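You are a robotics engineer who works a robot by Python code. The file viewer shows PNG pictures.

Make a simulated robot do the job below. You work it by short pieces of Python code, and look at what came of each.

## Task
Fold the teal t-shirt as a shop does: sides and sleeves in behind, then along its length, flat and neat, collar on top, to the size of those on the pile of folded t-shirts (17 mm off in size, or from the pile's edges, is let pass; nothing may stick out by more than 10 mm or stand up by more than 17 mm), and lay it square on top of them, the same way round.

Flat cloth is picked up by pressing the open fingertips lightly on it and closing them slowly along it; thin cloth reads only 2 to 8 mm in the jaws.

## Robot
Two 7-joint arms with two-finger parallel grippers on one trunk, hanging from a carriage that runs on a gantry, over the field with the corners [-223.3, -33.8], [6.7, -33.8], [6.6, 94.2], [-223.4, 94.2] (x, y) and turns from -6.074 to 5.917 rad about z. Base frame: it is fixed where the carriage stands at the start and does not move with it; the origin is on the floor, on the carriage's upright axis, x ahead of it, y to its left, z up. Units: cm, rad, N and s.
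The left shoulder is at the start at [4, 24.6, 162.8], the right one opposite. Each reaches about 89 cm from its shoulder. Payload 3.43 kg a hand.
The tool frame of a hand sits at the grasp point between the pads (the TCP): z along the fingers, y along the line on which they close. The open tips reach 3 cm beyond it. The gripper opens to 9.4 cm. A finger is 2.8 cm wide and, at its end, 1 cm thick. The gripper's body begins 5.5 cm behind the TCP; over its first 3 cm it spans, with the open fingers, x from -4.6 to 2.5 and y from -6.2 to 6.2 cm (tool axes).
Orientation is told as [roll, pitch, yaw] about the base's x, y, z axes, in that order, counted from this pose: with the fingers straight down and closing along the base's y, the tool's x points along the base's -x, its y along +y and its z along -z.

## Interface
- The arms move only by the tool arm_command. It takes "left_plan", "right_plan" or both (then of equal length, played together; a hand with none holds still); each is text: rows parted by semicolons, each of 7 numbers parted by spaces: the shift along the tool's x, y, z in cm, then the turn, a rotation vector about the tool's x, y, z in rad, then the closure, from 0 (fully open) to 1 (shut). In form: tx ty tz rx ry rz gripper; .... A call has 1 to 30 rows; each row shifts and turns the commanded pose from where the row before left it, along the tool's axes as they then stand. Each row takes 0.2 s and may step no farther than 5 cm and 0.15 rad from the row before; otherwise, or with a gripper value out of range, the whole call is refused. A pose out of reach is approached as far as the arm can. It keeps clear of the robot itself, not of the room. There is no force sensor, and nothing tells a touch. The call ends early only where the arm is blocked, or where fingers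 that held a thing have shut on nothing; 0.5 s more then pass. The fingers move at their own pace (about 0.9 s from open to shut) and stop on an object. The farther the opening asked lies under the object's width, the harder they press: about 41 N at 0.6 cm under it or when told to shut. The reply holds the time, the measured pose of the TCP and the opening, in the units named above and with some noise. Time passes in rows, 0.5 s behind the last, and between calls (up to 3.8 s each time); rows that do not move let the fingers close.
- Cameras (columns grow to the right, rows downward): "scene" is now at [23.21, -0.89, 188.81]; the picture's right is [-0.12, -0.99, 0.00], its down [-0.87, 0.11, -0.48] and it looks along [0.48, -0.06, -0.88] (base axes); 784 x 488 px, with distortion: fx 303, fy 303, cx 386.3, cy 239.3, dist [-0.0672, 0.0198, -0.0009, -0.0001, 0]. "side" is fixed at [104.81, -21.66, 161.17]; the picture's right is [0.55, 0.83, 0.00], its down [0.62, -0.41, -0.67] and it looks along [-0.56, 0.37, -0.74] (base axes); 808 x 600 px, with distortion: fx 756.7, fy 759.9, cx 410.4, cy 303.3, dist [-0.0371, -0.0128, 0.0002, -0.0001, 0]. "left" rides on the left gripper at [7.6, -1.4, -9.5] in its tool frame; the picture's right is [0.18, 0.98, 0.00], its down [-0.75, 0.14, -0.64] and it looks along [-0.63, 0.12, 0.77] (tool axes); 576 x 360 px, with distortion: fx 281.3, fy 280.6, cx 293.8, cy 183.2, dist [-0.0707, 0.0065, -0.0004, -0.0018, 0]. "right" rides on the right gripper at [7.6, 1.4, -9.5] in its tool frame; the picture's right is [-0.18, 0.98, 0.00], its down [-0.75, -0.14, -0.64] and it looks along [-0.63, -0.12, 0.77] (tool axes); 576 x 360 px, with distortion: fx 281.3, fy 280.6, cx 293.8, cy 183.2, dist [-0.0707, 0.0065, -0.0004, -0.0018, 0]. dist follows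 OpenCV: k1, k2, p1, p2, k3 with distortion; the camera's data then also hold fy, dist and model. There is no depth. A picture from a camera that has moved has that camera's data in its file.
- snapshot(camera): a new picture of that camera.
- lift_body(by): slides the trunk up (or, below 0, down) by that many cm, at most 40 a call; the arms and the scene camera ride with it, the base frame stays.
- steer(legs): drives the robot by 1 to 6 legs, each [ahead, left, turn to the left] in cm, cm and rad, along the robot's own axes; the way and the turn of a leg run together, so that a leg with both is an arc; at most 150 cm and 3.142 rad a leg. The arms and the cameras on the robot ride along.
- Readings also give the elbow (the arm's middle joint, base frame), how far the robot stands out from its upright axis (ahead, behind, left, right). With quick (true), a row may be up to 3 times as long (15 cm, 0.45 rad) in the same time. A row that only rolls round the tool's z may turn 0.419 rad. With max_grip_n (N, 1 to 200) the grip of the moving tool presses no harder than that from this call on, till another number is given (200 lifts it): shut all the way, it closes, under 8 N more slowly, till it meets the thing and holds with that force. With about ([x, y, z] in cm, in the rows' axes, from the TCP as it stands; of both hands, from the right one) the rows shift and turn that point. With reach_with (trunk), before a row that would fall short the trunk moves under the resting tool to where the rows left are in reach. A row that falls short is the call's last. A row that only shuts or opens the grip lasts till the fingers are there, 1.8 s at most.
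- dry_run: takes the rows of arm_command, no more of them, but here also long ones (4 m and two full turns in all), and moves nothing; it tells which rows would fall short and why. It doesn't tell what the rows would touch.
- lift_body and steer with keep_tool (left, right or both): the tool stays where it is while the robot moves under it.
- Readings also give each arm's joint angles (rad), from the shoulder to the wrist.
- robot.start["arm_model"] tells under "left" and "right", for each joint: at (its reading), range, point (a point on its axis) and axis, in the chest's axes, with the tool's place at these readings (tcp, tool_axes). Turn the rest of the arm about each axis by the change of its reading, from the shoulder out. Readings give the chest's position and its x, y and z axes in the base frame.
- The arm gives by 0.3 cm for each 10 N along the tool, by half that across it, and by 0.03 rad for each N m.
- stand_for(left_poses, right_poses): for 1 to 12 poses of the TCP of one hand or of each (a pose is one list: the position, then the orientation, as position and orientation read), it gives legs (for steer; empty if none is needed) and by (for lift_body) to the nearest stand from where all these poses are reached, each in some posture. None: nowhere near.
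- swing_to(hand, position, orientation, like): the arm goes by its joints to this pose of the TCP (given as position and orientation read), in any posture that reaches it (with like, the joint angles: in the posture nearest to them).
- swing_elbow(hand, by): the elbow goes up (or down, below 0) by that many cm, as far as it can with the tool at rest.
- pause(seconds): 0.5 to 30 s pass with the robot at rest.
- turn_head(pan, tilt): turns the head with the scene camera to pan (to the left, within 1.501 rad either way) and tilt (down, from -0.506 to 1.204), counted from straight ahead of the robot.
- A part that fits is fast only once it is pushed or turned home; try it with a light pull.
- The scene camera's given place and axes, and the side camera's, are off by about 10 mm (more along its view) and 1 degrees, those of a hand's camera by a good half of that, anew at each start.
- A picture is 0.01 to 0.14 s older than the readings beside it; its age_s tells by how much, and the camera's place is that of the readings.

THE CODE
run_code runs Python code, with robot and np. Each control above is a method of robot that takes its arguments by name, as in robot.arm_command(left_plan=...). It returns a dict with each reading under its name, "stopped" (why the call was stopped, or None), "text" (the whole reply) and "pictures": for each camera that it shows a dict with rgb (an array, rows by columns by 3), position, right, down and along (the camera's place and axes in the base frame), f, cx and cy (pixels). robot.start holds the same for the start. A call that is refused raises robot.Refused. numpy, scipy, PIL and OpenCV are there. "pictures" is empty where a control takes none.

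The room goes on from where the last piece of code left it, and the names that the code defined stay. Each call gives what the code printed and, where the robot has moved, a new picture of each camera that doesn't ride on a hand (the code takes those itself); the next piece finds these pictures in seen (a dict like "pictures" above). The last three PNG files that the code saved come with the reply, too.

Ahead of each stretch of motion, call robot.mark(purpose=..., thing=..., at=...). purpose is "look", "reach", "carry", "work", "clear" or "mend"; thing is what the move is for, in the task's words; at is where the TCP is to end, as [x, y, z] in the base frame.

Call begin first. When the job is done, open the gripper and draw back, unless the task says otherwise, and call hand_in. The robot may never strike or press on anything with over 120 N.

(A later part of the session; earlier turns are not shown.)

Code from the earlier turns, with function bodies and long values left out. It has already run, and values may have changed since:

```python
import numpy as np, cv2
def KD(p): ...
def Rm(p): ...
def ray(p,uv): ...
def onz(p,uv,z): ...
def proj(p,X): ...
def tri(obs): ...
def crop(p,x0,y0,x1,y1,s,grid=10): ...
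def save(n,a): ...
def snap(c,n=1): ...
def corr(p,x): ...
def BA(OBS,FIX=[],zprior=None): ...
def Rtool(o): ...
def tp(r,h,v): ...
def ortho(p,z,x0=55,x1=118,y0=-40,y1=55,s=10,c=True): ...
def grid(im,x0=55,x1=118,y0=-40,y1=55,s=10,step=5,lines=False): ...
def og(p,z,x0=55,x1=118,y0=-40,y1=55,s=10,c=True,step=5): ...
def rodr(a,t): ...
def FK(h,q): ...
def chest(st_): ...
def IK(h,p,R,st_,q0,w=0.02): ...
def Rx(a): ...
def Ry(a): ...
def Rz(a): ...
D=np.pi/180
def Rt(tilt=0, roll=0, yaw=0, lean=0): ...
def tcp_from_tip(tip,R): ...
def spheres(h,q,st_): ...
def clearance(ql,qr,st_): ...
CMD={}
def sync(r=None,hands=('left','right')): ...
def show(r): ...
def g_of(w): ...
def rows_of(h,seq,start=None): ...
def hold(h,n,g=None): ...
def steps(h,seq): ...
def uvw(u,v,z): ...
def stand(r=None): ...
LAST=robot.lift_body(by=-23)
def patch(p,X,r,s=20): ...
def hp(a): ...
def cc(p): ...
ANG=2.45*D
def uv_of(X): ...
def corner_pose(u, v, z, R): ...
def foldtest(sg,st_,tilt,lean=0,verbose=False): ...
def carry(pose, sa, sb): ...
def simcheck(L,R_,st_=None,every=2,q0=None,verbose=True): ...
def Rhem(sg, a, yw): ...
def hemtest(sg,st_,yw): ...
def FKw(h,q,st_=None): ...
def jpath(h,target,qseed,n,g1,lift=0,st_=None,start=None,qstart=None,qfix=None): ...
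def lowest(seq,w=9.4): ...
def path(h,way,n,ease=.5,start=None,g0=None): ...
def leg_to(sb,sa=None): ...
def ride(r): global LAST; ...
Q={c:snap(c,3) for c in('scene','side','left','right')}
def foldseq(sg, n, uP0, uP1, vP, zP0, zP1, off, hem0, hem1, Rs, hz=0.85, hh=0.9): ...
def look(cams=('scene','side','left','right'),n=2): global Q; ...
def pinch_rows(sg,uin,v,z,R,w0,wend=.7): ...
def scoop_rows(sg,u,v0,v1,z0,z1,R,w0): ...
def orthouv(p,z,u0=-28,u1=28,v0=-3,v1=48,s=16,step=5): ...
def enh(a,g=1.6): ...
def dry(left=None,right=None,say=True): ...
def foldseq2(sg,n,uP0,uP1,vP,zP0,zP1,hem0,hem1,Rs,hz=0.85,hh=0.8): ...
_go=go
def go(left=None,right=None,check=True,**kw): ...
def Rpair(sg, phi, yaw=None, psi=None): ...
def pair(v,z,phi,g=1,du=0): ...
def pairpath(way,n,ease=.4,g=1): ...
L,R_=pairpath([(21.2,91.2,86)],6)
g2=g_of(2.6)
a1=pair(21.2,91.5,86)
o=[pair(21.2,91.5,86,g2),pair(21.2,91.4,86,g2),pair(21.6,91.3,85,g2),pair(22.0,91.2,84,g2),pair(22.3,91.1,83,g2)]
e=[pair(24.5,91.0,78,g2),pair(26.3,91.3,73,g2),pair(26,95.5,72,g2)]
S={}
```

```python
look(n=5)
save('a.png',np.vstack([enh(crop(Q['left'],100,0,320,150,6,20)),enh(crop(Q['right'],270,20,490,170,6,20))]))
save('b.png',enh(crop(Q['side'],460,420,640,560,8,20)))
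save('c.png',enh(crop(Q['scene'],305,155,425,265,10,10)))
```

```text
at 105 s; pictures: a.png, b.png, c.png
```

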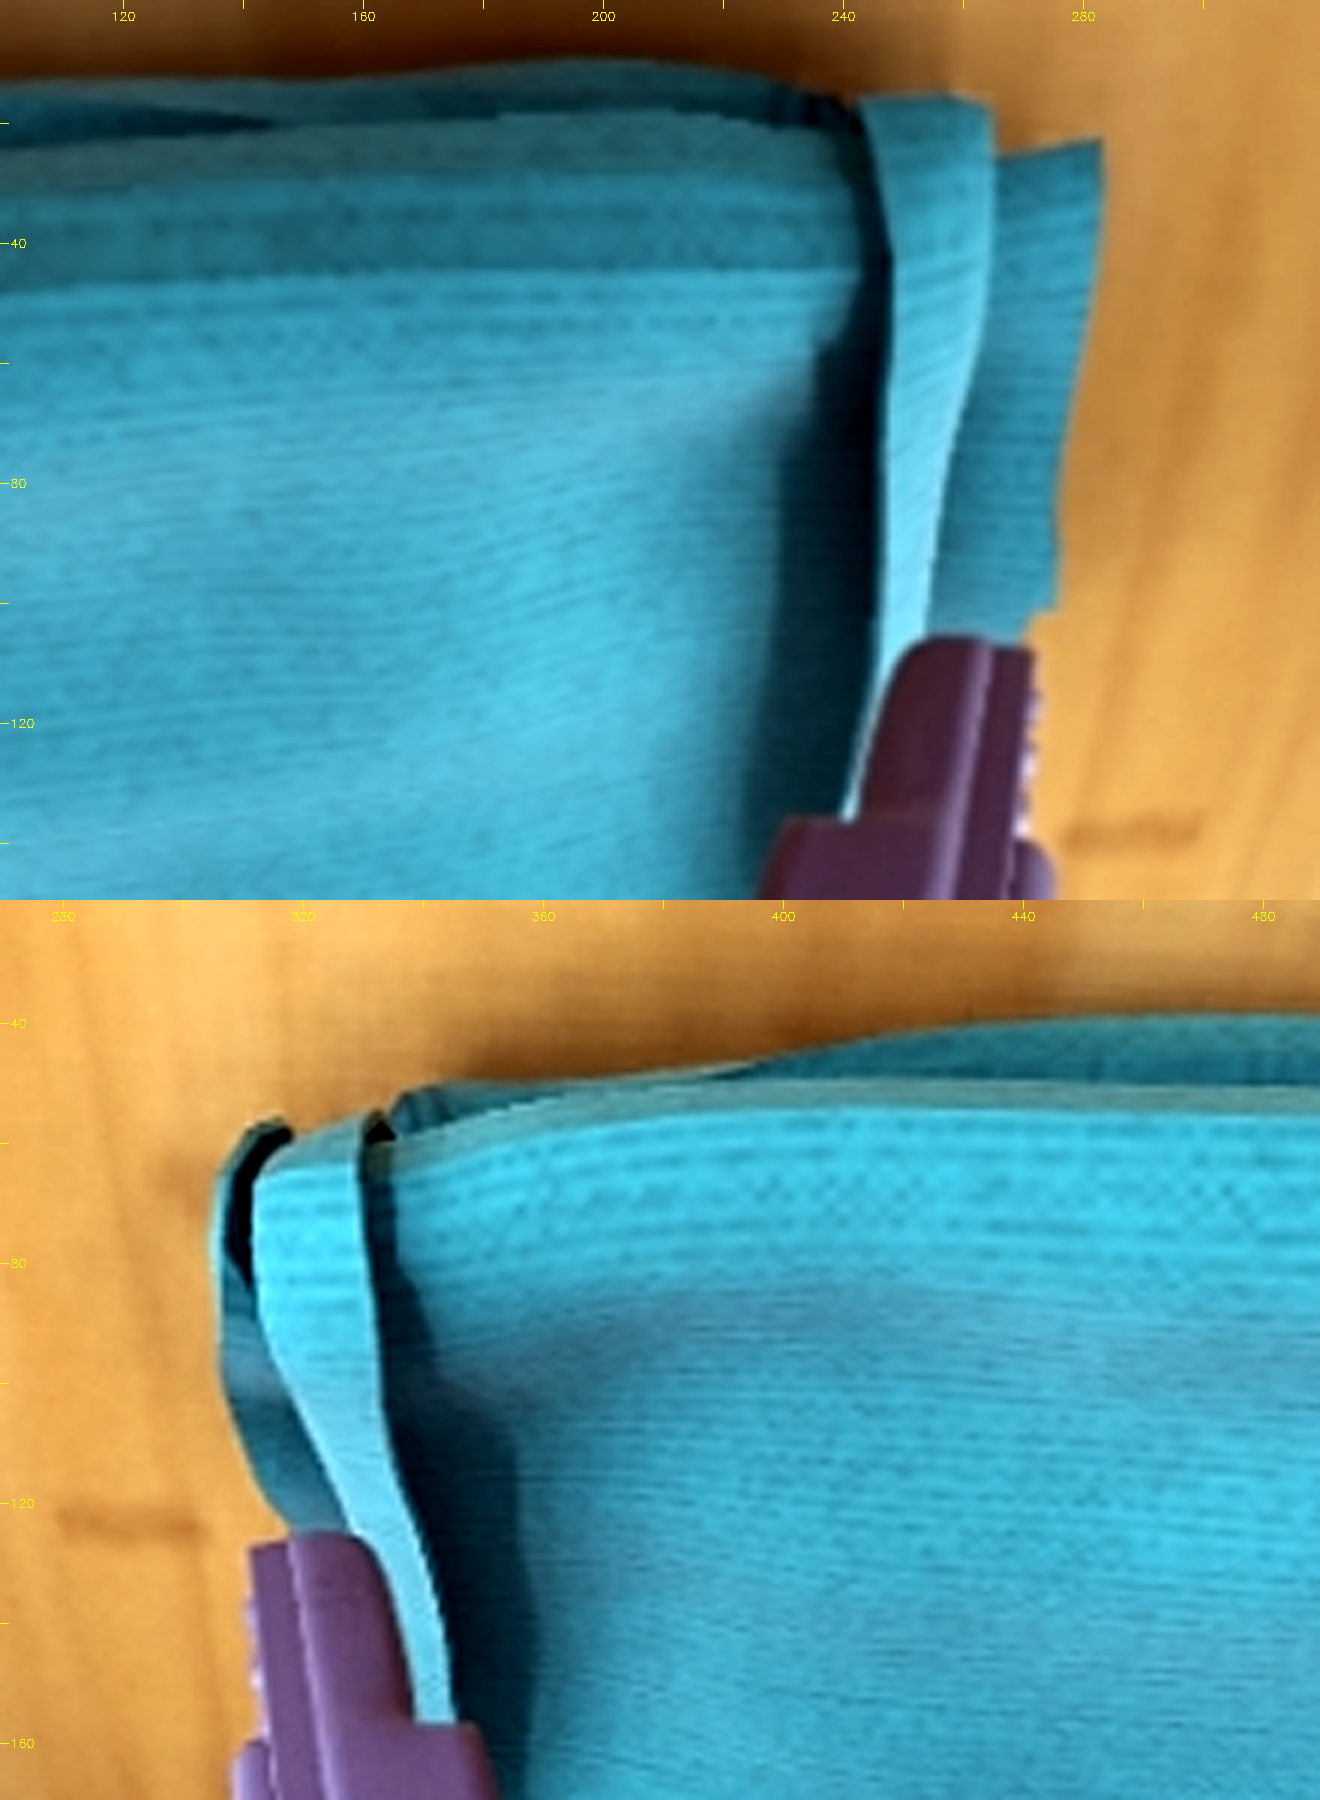

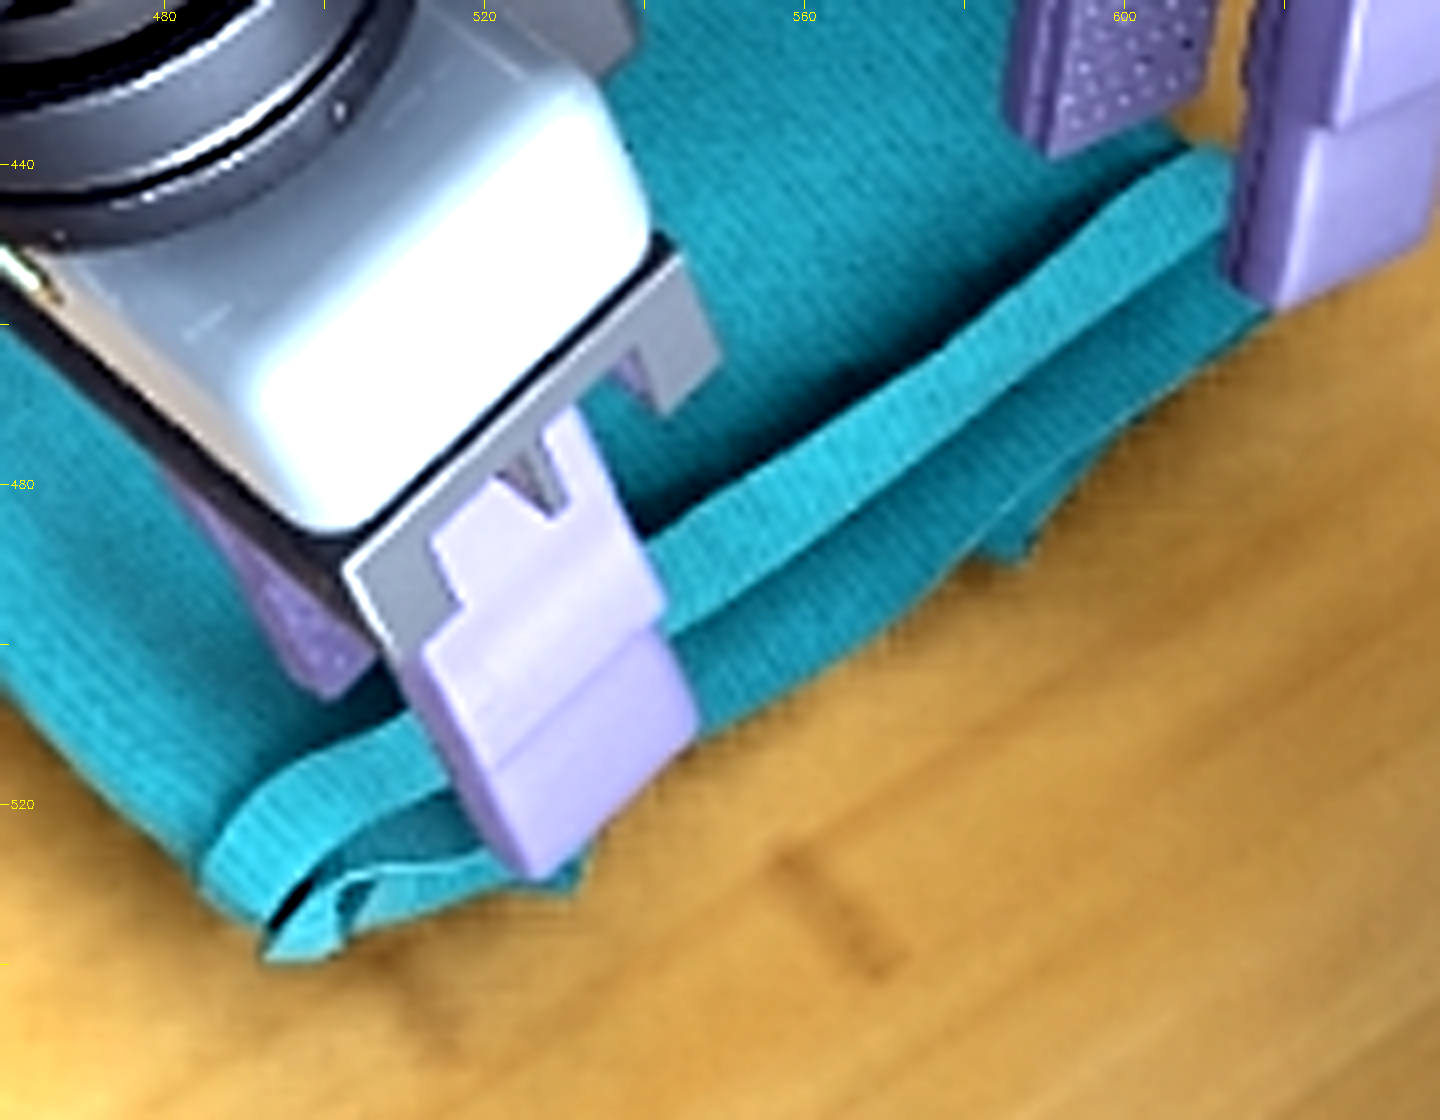

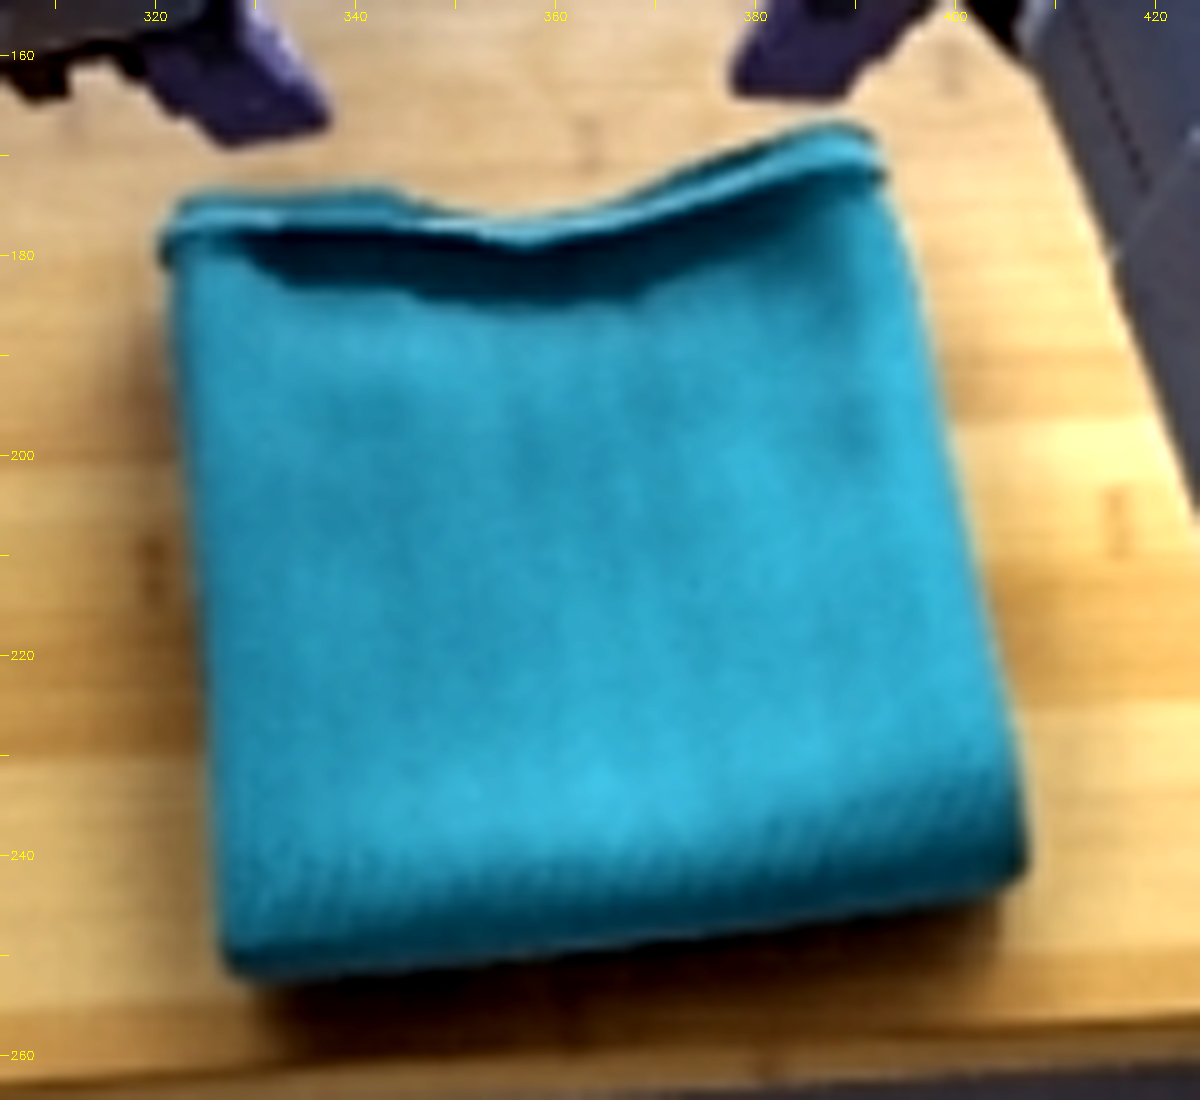

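```python
for n,(c,l,s_) in dict(hemRc=('right',(315,56),(492,539)),tipR=('right',(306,100),(531,531)),lipR=('right',(329,57),(485,528))).items():
    X,e=tri([(cc(Q[c]),l),(cc(Q['side']),s_)]); print(n,uv_of(X).round(2),X[2].round(2),np.round(e,1).tolist())
for z in(89.5,90,90.5): print(z,uv_of(onz(cc(Q['left']),[(283,23),(275,100),(242,15)],z)).round(1).tolist())
PC=uvw(-0.1,14.3,0)[:2]; PA=ANG+2.7*D; print(PC)
def twist_pose(c,yaw,z): return (np.r_[c,z+3],Rt(yaw=yaw),0)
def lp(y,x,z,phi,sg,g,yaw=0):
    R=Rpair(sg,phi*D,yaw=yaw); return (tcp_from_tip((x,y,z),R),R,g)
R_=path('right',[(np.r_[PC+[3,-2],98.5],Rt(8*D,yaw=PA+40*D),.3,.45),(*twist_pose(PC,PA,93.2),.85),(*twist_pose(PC,PA,91.5),1)],22,ease=.3)
L=path('left',[(*lp(19,68,97.5,58,1,.55),.3),(*lp(19,57,97,28,1,.35),.62),(*lp(17.5,51,92,8,1,.2),.85),(*lp(17,50,88.5,0,1,.17),1)],22,ease=.3)
print(steps('left',L),steps('right',R_)); q=simcheck(L,R_,every=3); dry(L,R_); print(lowest(L))
def twist_seq(n,z,c0,c1,yaw0,yaw1):
    o=[]
    for i in range(1,n+1):
        t=i/n; s=t-.5*np.sin(2*np.pi*t)/(2*np.pi); k=min(1,s/.25); k=k*k*(3-2*k)
        o.append(twist_pose(c0+(c1-c0)*np.array([k,s]),yaw0+(yaw1-yaw0)*s,z))
    return o
T=twist_seq(28,89.8,PC,np.array([72.5,10.]),PA,np.pi)
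dry(L+[L[-1]]*28,R_+T); simcheck([L[-1]],T,every=7,q0=q)
```

```text
hemRc [-8.42 25.45] 90.45 [[-0.6, -1.8], [0.5, -0.9]]
tipR [-4.4  26.78] 89.36 [[0.0, 0.1], [-0.0, 0.1]]
lipR [-8.67 24.48] 91.22 [[0.2, 0.7], [-0.2, 0.3]]
89.5 [[8.7, 26.1], [3.6, 26.3], [9.0, 24.0]]
90 [[9.0, 26.0], [4.0, 26.2], [9.3, 23.9]]
90.5 [[9.2, 25.8], [4.4, 26.0], [9.5, 23.8]]
[70.14120321 11.13138119]
(np.float64(2.29), 0.096) (np.float64(0.98), 0.116)
0 [ 0.95 -0.27  0.04  0.96 -0.08 -1.55 -1.38] 0.0 [ 1.   -0.26  0.05  0.88  0.19 -1.56 -1.58] 0.0 cl 7.0 elb [ 38.  27. 107.] [ 40.  -4. 108.]
3 [ 0.72 -0.28 -0.02  1.36 -0.11 -1.65 -1.38] 0.0 [ 0.96 -0.26 -0.07  0.96  0.33 -1.65 -1.42] 0.0 cl 5.8 elb [ 33.  27. 101.] [ 40.  -4. 107.]
6 [ 0.5  -0.28 -0.08  1.71 -0.15 -1.69 -1.39] 0.0 [ 0.95 -0.25 -0.21  0.99  0.48 -1.75 -1.22] 0.0 cl 5.3 elb [28. 26. 96.] [ 39.  -4. 106.]
9 [ 0.2  -0.17 -0.22  2.06 -0.17 -1.49 -1.34] 0.0 [ 0.97 -0.25 -0.32  0.95  0.64 -1.86 -0.98] 0.0 cl 6.1 elb [19. 29. 91.] [ 40.  -4. 107.]
12 [ 0.01  0.24 -0.56  2.28  0.27 -1.1  -1.39] 0.0 [ 0.99 -0.25 -0.45  0.93  0.79 -1.93 -0.74] 0.0 cl 8.6 elb [12. 41. 90.] [ 40.  -3. 107.]
15 [-0.22  0.32 -0.71  2.28  0.51 -0.58 -1.59] 0.0 [ 1.01 -0.26 -0.52  0.85  0.9  -1.96 -0.54] 0.0 cl 11.7 elb [ 4. 43. 90.] [ 40.  -3. 108.]
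18 [-0.3   0.35 -0.76  2.16  0.54 -0.22 -1.58] 0.0 [ 1.03 -0.28 -0.51  0.78  0.94 -1.95 -0.44] 0.0 cl 14.5 elb [ 1. 44. 91.] [ 40.  -2. 109.]
21 [-0.3   0.35 -0.77  2.04  0.55 -0.02 -1.55] 0.0 [ 1.01 -0.29 -0.49  0.76  0.94 -1.91 -0.45] 0.0 cl 16.3 elb [ 1. 44. 91.] [ 39.  -2. 108.]
min clearance 5.2
every row is in reach
[94.7, 95.0, 95.2, 95.4, 95.5, 95.6, 95.6, 95.5, 95.2, 94.8, 94.4, 100.3, 100.4, None, None, None, None, None, None, None, None, None]
every row is in reach
0 [-0.3   0.35 -0.77  2.04  0.55 -0.02 -1.55] 0.0 [ 0.99 -0.3  -0.46  0.75  0.9  -1.85 -0.48] 0.0 cl 15.5 elb [ 1. 44. 91.] [ 39.  -2. 108.]
7 [-0.3   0.35 -0.77  2.04  0.55 -0.02 -1.55] 0.0 [ 1.01 -0.31 -0.32  0.7   0.58 -1.77 -0.82] 0.0 cl 16.8 elb [ 1. 44. 91.] [ 39.  -2. 109.]
14 [-0.3   0.35 -0.77  2.04  0.55 -0.02 -1.55] 0.0 [ 0.96 -0.28 -0.21  0.8   0.08 -1.79 -1.46] 0.0 cl 17.3 elb [ 1. 44. 91.] [ 39.  -3. 107.]
21 [-0.3   0.35 -0.77  2.04  0.55 -0.02 -1.55] 0.0 [ 0.98 -0.27 -0.09  0.78 -0.36 -1.79 -2.05] 0.0 cl 18.2 elb [ 1. 44. 91.] [ 40.  -3. 107.]
27 [-0.3   0.35 -0.77  2.04  0.55 -0.02 -1.55] 0.0 [ 1.   -0.27 -0.04  0.73 -0.55 -1.78 -2.31] 0.0 cl 18.9 elb [ 1. 44. 91.] [ 40.  -4. 108.]
min clearance 15.5
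at 105 s; pictures: scene, side
```

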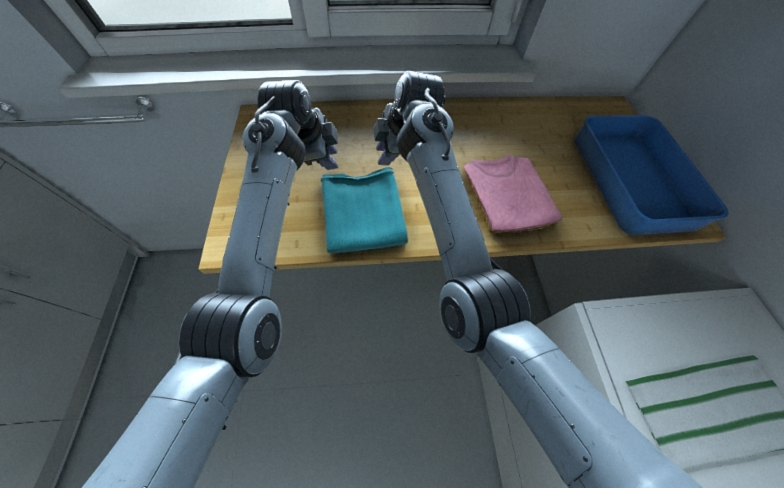

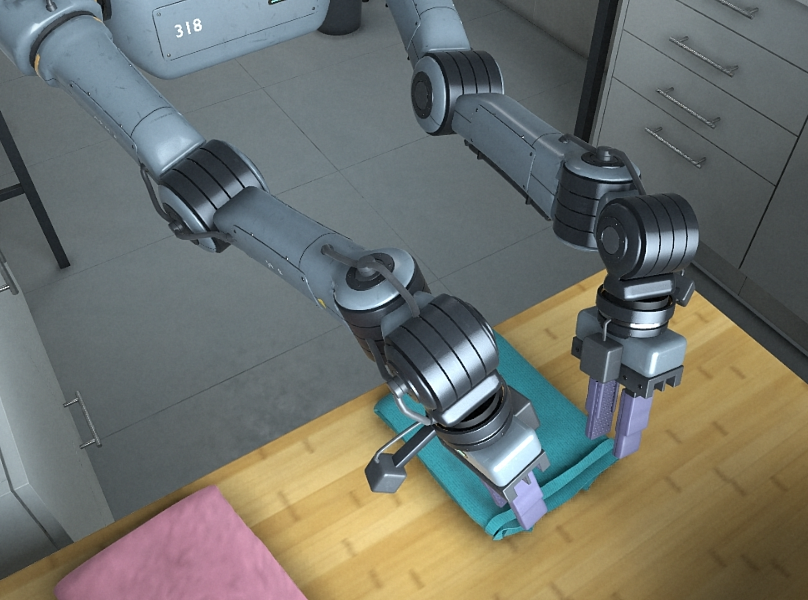

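```python
R_=path('right',[(np.r_[PC+[3,-2],98.5],Rt(8*D,yaw=PA+40*D),.3,.42),(*twist_pose(PC,PA,93.2),.78),(*twist_pose(PC,PA,89.85),1)],22,ease=.3)
robot.mark(purpose='reach',thing='teal t-shirt, folded',at=[float(x) for x in R_[-1][0]])
print(steps('right',R_))
go(L,R_)
look(n=2)
```

```text
(np.float64(1.02), 0.12)
t 111.1 stopped None base [6.26, 9.95, 0.046] chest [6.29, 10.19, 123.06]
  left [47.02, 17.75, 88.42] [1.571, -0.003, -1.813] w 7.64 q [-0.501, 0.089, -0.469, 2.051, 0.168, 0.033, -1.712] elb [-4.7, 36.0, 92.0]
  right [70.16, 11.15, 92.91] [0.002, -0.002, 0.089] w 9.39 q [1.112, -0.396, -0.356, 0.485, 1.213, -1.735, -0.749] elb [39.7, 1.2, 112.0]
  err left [-0.07  0.02 -0.08] 0.004
  err right [0.02 0.02 0.06] 0.003
at 111 s; pictures: scene, side, a.png
```

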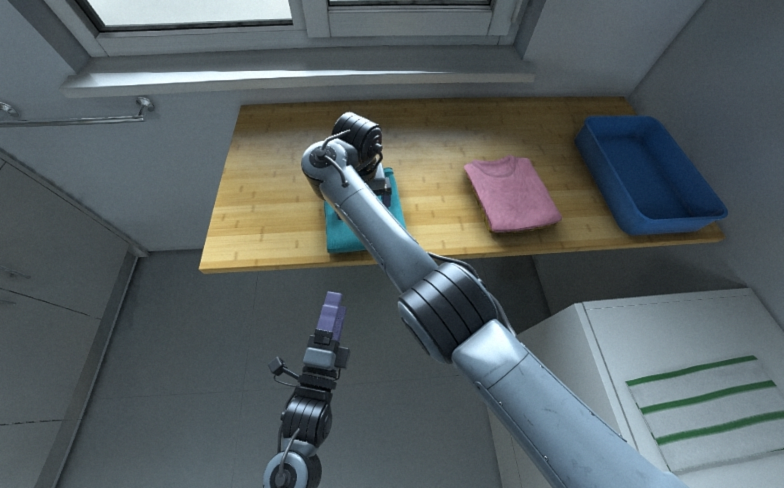

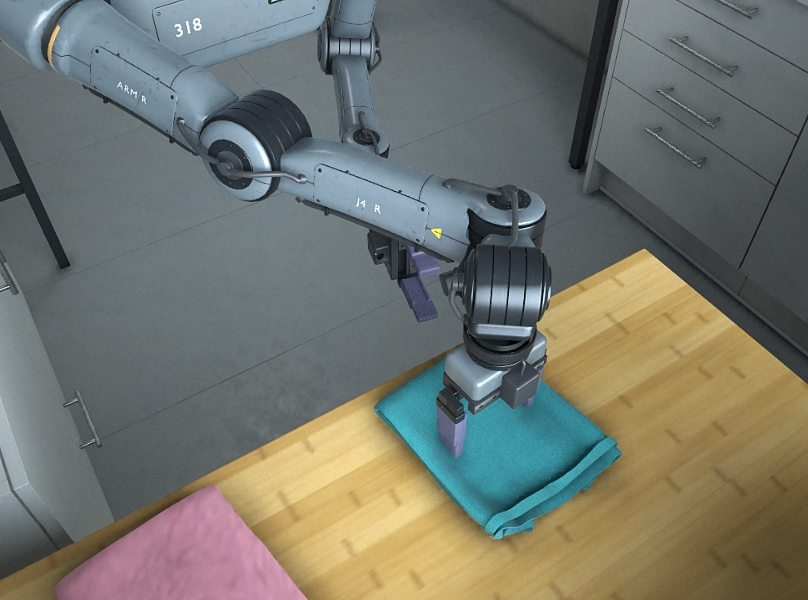

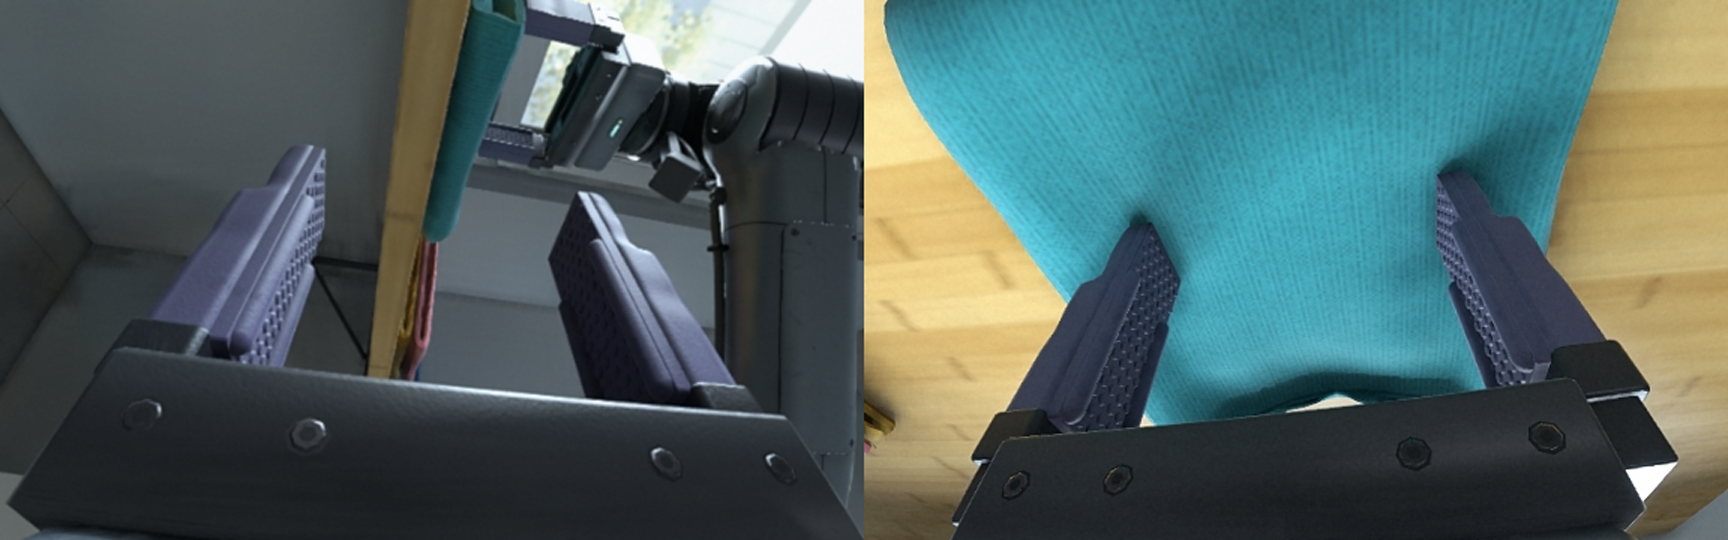

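```python
T=twist_seq(30,89.65,PC,np.array([72.3,10.]),PA,np.pi)
print(steps('right',T))
robot.mark(purpose='work',thing='teal t-shirt, turn it round',at=[float(x) for x in T[-1][0]])
Q0=dict(Q)
go(None,[twist_pose(PC,PA,89.65)]+T[:11])
look(n=2); save('a.png',cv2.resize(np.hstack([Q0['right']['rgb'],Q['right']['rgb']]),None,fx=1.5,fy=1.5)); save('b.png',og(Q['side'],90,52,92,-10,30,20))
```

```text
(np.float64(0.38), 0.152)
t 113.9 stopped None base [6.27, 9.95, 0.046] chest [6.31, 10.19, 123.06]
  left [47.07, 17.76, 88.45] [1.571, -0.003, -1.812] w 7.64 q [-0.501, 0.089, -0.469, 2.051, 0.168, 0.031, -1.712] elb [-4.7, 36.0, 92.0]
  right [72.33, 10.79, 92.75] [-0.002, 0.002, 1.023] w 9.39 q [1.051, -0.337, -0.323, 0.62, 0.747, -1.744, -1.271] elb [39.8, -0.8, 109.9]
  err right [0.03 0.01 0.1 ] 0.006
at 117 s; pictures: scene, side, a.png, b.png
```

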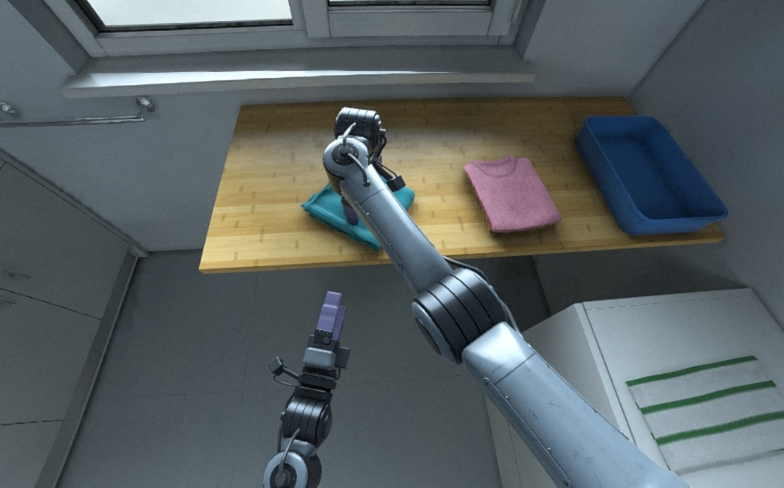

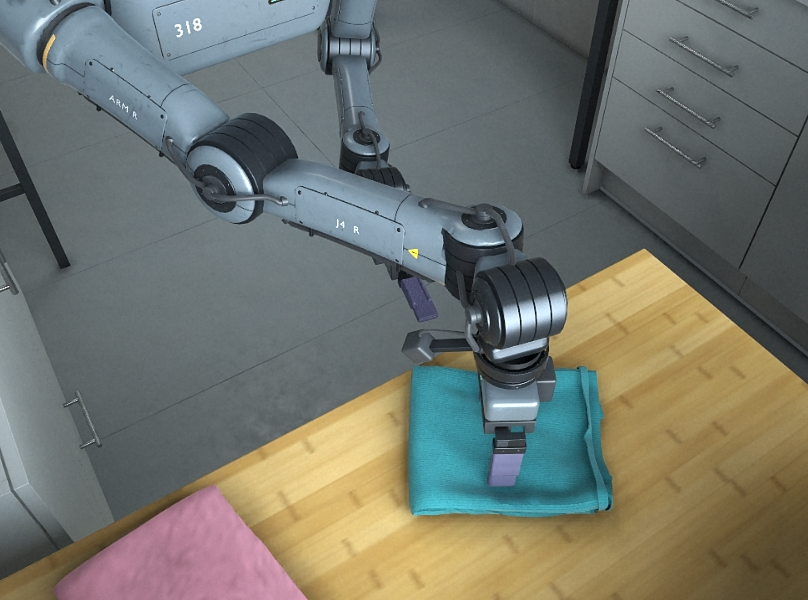

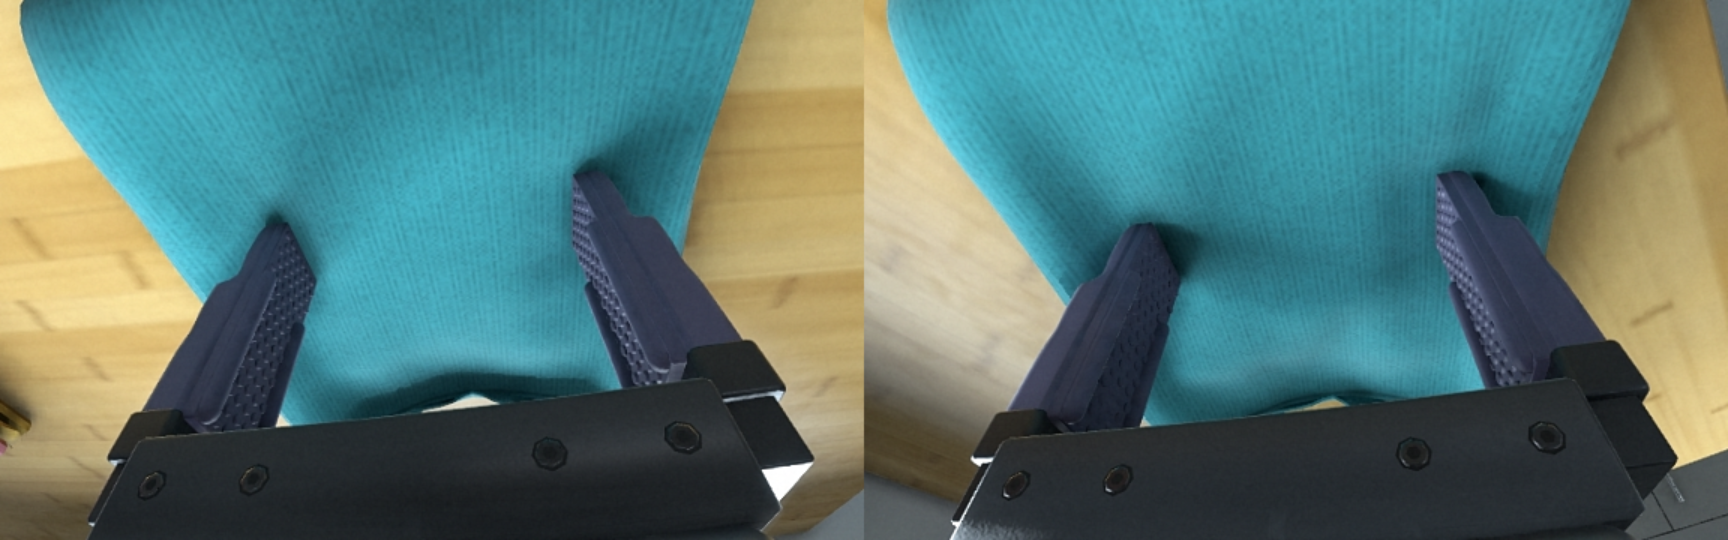

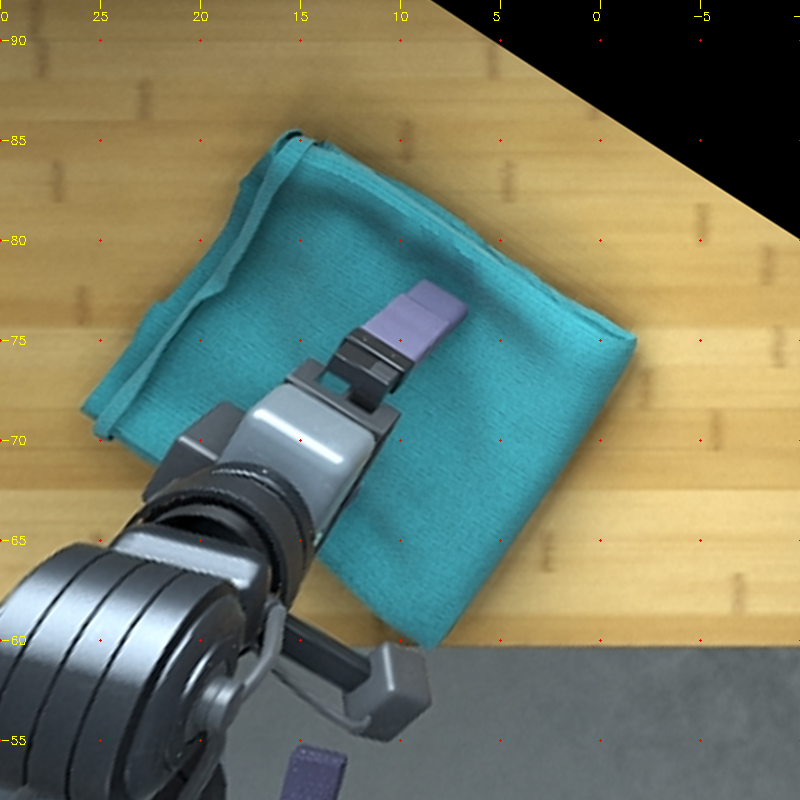

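```python
y0=1.023; c0=CMD['right'][0][:2]; y0=np.arctan2(CMD['right'][1][1,1],CMD['right'][1][0,1])-np.pi/2; print(y0)
T=[]
n=19
for i in range(1,n+1):
    t=i/n; s=t-.25*np.sin(2*np.pi*t)/(2*np.pi); k=max(0,(s-.8)/.2)
    T.append(twist_pose(np.array([72.3-1.0*k*k,c0[1]+(10.3-c0[1])*s]),y0+(np.pi-y0)*s,89.65))
T+=path('right',[twist_pose(np.array([66.2,10.3]),np.pi,89.65)],8,ease=.3,start=T[-1][:2],g0=0)
print(steps('right',T))
robot.mark(purpose='work',thing='teal t-shirt, turn it round',at=[float(x) for x in T[-1][0]])
go(None,T)
look(n=3); save('b.png',np.hstack([og(Q[c],90,50,82,-4,26,24,step=2) for c in('side','scene')])); save('c.png',enh(crop(Q['left'],220,0,400,200,5,20)))
```

```text
1.0283734721761357
(np.float64(0.81), 0.139)
t 123.2 stopped None base [6.26, 9.95, 0.046] chest [6.33, 10.19, 123.02]
  left [47.1, 17.77, 88.46] [1.571, -0.003, -1.812] w 7.64 q [-0.501, 0.089, -0.469, 2.053, 0.168, 0.031, -1.712] elb [-4.7, 36.0, 92.0]
  right [66.33, 10.28, 92.75] [0.0, 0.005, -3.14] w 9.36 q [0.717, -0.286, -0.185, 1.206, -0.23, -1.97, -2.557] elb [34.5, -3.0, 100.7]
  err right [ 0.13 -0.02  0.1 ] 0.005
at 124 s; pictures: scene, side, a.png, b.png, c.png
```

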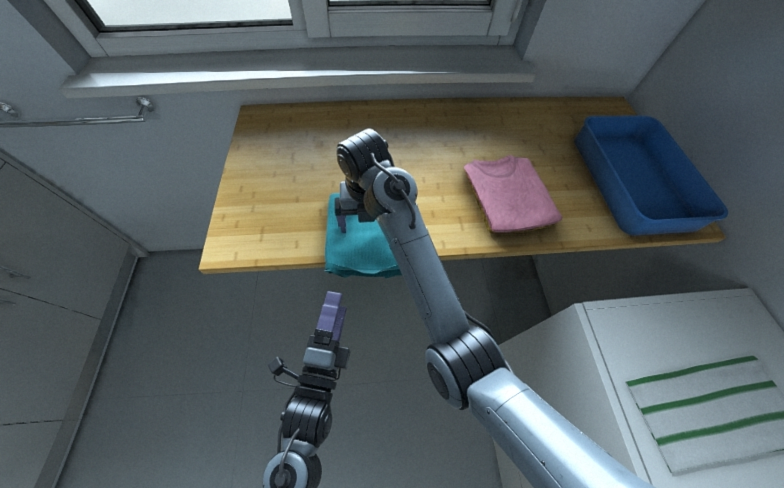

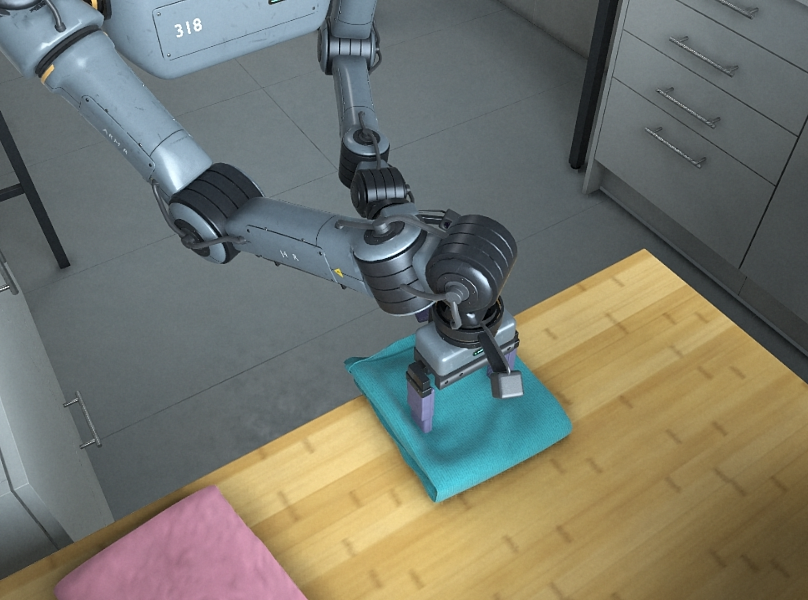

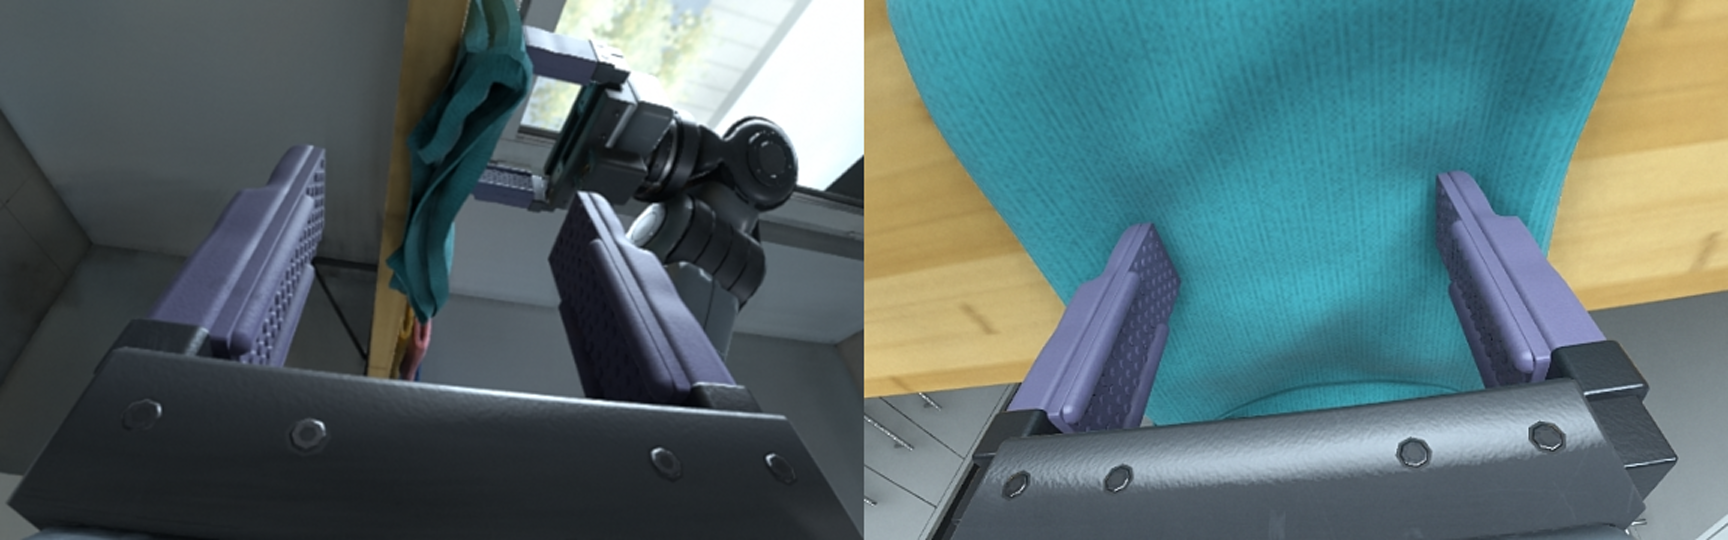

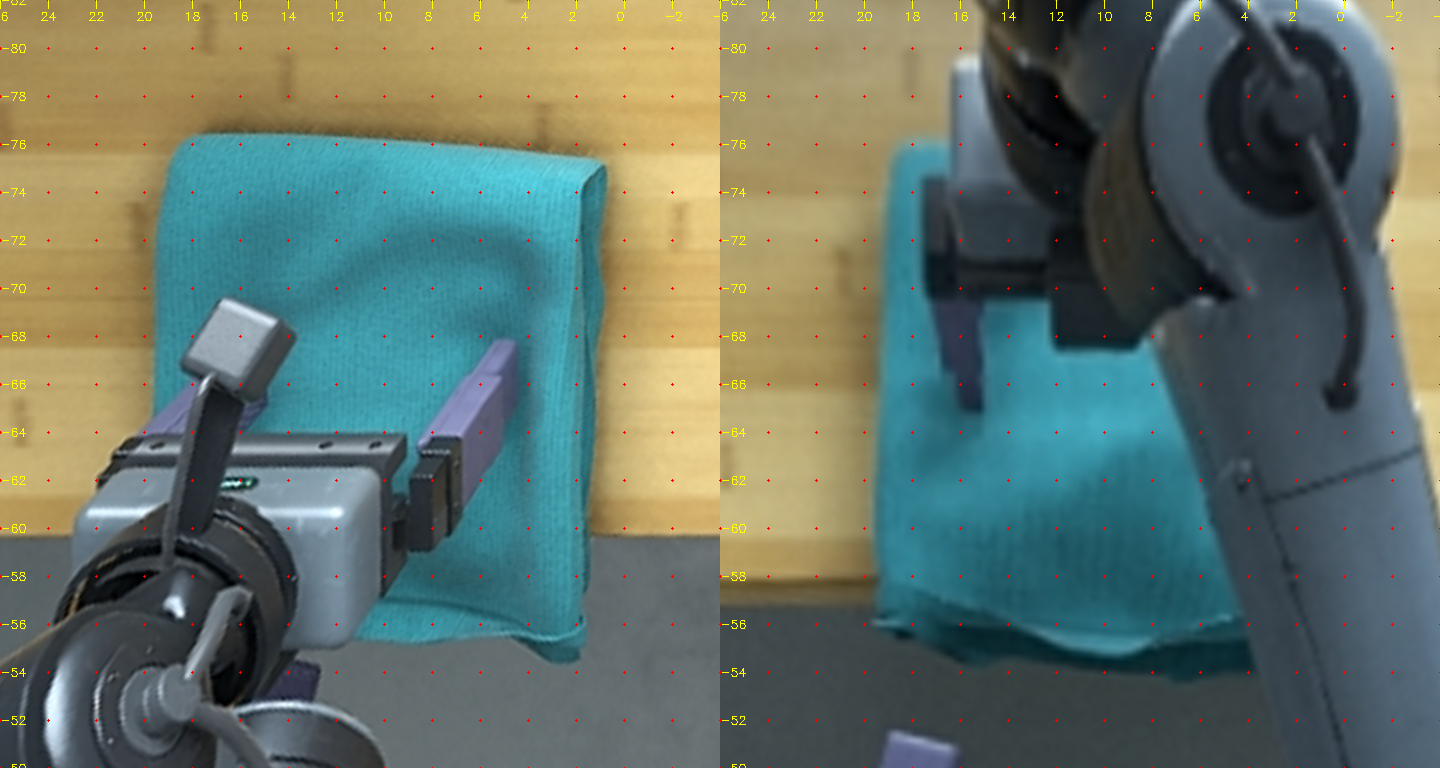

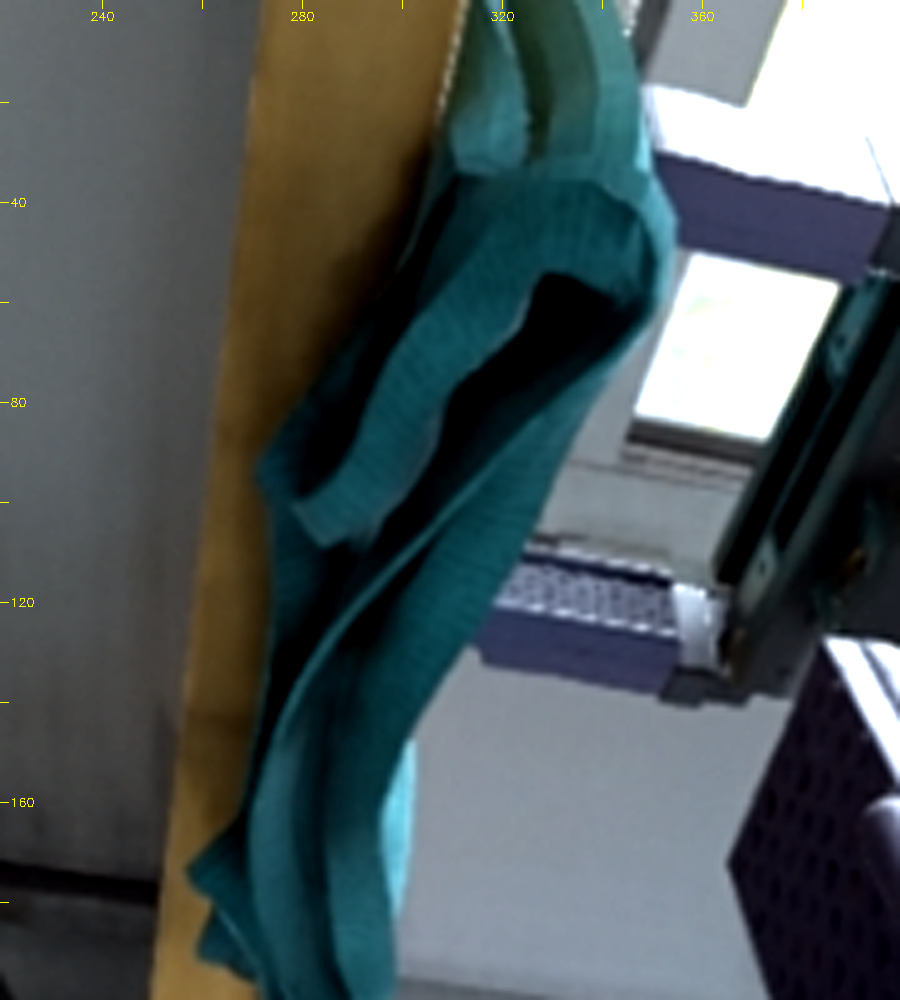

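```python
import inspect
look(n=3)
save('b.png',cv2.resize(Q['scene']['rgb'],None,fx=1.6,fy=1.6,interpolation=cv2.INTER_CUBIC))
save('c.png',cv2.resize(Q['side']['rgb'],None,fx=1.5,fy=1.5,interpolation=cv2.INTER_CUBIC))
print(LAST['text'][:1500])
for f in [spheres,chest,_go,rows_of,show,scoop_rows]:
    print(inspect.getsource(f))
```

```text
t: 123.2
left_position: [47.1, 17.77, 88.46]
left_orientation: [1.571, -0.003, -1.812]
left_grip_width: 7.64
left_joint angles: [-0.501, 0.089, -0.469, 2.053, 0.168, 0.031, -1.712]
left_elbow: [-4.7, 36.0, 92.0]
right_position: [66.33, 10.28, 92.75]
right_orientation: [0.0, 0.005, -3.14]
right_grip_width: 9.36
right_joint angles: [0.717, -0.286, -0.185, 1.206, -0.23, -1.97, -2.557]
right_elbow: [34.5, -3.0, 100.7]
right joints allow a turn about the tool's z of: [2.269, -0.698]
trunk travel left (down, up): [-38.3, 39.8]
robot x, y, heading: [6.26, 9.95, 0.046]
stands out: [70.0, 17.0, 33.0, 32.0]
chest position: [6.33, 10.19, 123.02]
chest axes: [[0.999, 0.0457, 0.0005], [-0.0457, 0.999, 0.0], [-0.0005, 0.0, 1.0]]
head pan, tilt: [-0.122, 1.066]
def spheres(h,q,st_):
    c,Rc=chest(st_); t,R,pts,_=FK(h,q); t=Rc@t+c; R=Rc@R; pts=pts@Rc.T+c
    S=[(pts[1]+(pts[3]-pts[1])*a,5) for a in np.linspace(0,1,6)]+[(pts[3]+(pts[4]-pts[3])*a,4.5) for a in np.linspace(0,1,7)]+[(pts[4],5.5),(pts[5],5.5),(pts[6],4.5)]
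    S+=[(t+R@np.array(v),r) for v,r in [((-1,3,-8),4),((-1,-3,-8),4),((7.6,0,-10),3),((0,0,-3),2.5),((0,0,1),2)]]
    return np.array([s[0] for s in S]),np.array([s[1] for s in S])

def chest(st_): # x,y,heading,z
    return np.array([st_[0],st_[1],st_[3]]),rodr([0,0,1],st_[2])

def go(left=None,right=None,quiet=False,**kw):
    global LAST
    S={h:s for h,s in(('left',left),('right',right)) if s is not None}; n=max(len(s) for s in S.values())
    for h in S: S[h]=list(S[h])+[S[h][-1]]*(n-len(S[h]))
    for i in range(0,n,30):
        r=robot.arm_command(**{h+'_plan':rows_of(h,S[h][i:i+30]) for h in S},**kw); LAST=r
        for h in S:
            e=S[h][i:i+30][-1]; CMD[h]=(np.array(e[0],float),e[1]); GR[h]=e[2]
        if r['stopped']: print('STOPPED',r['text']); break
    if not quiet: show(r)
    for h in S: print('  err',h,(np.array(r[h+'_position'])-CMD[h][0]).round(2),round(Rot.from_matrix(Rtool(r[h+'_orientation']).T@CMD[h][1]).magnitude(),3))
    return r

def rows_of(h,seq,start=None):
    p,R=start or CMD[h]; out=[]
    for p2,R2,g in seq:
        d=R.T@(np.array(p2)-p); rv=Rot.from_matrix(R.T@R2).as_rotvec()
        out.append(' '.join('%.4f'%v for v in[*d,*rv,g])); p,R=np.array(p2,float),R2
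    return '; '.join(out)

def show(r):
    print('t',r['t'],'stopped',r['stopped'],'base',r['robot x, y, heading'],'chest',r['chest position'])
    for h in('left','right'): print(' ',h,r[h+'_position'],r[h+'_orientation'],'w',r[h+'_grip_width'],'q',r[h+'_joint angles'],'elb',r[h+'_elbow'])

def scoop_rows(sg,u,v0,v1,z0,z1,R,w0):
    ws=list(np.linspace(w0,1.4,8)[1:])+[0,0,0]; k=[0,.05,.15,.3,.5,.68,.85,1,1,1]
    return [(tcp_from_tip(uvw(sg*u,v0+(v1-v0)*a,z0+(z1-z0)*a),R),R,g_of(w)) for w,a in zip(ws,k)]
at 124 s; pictures: a.png, b.png, c.png
```

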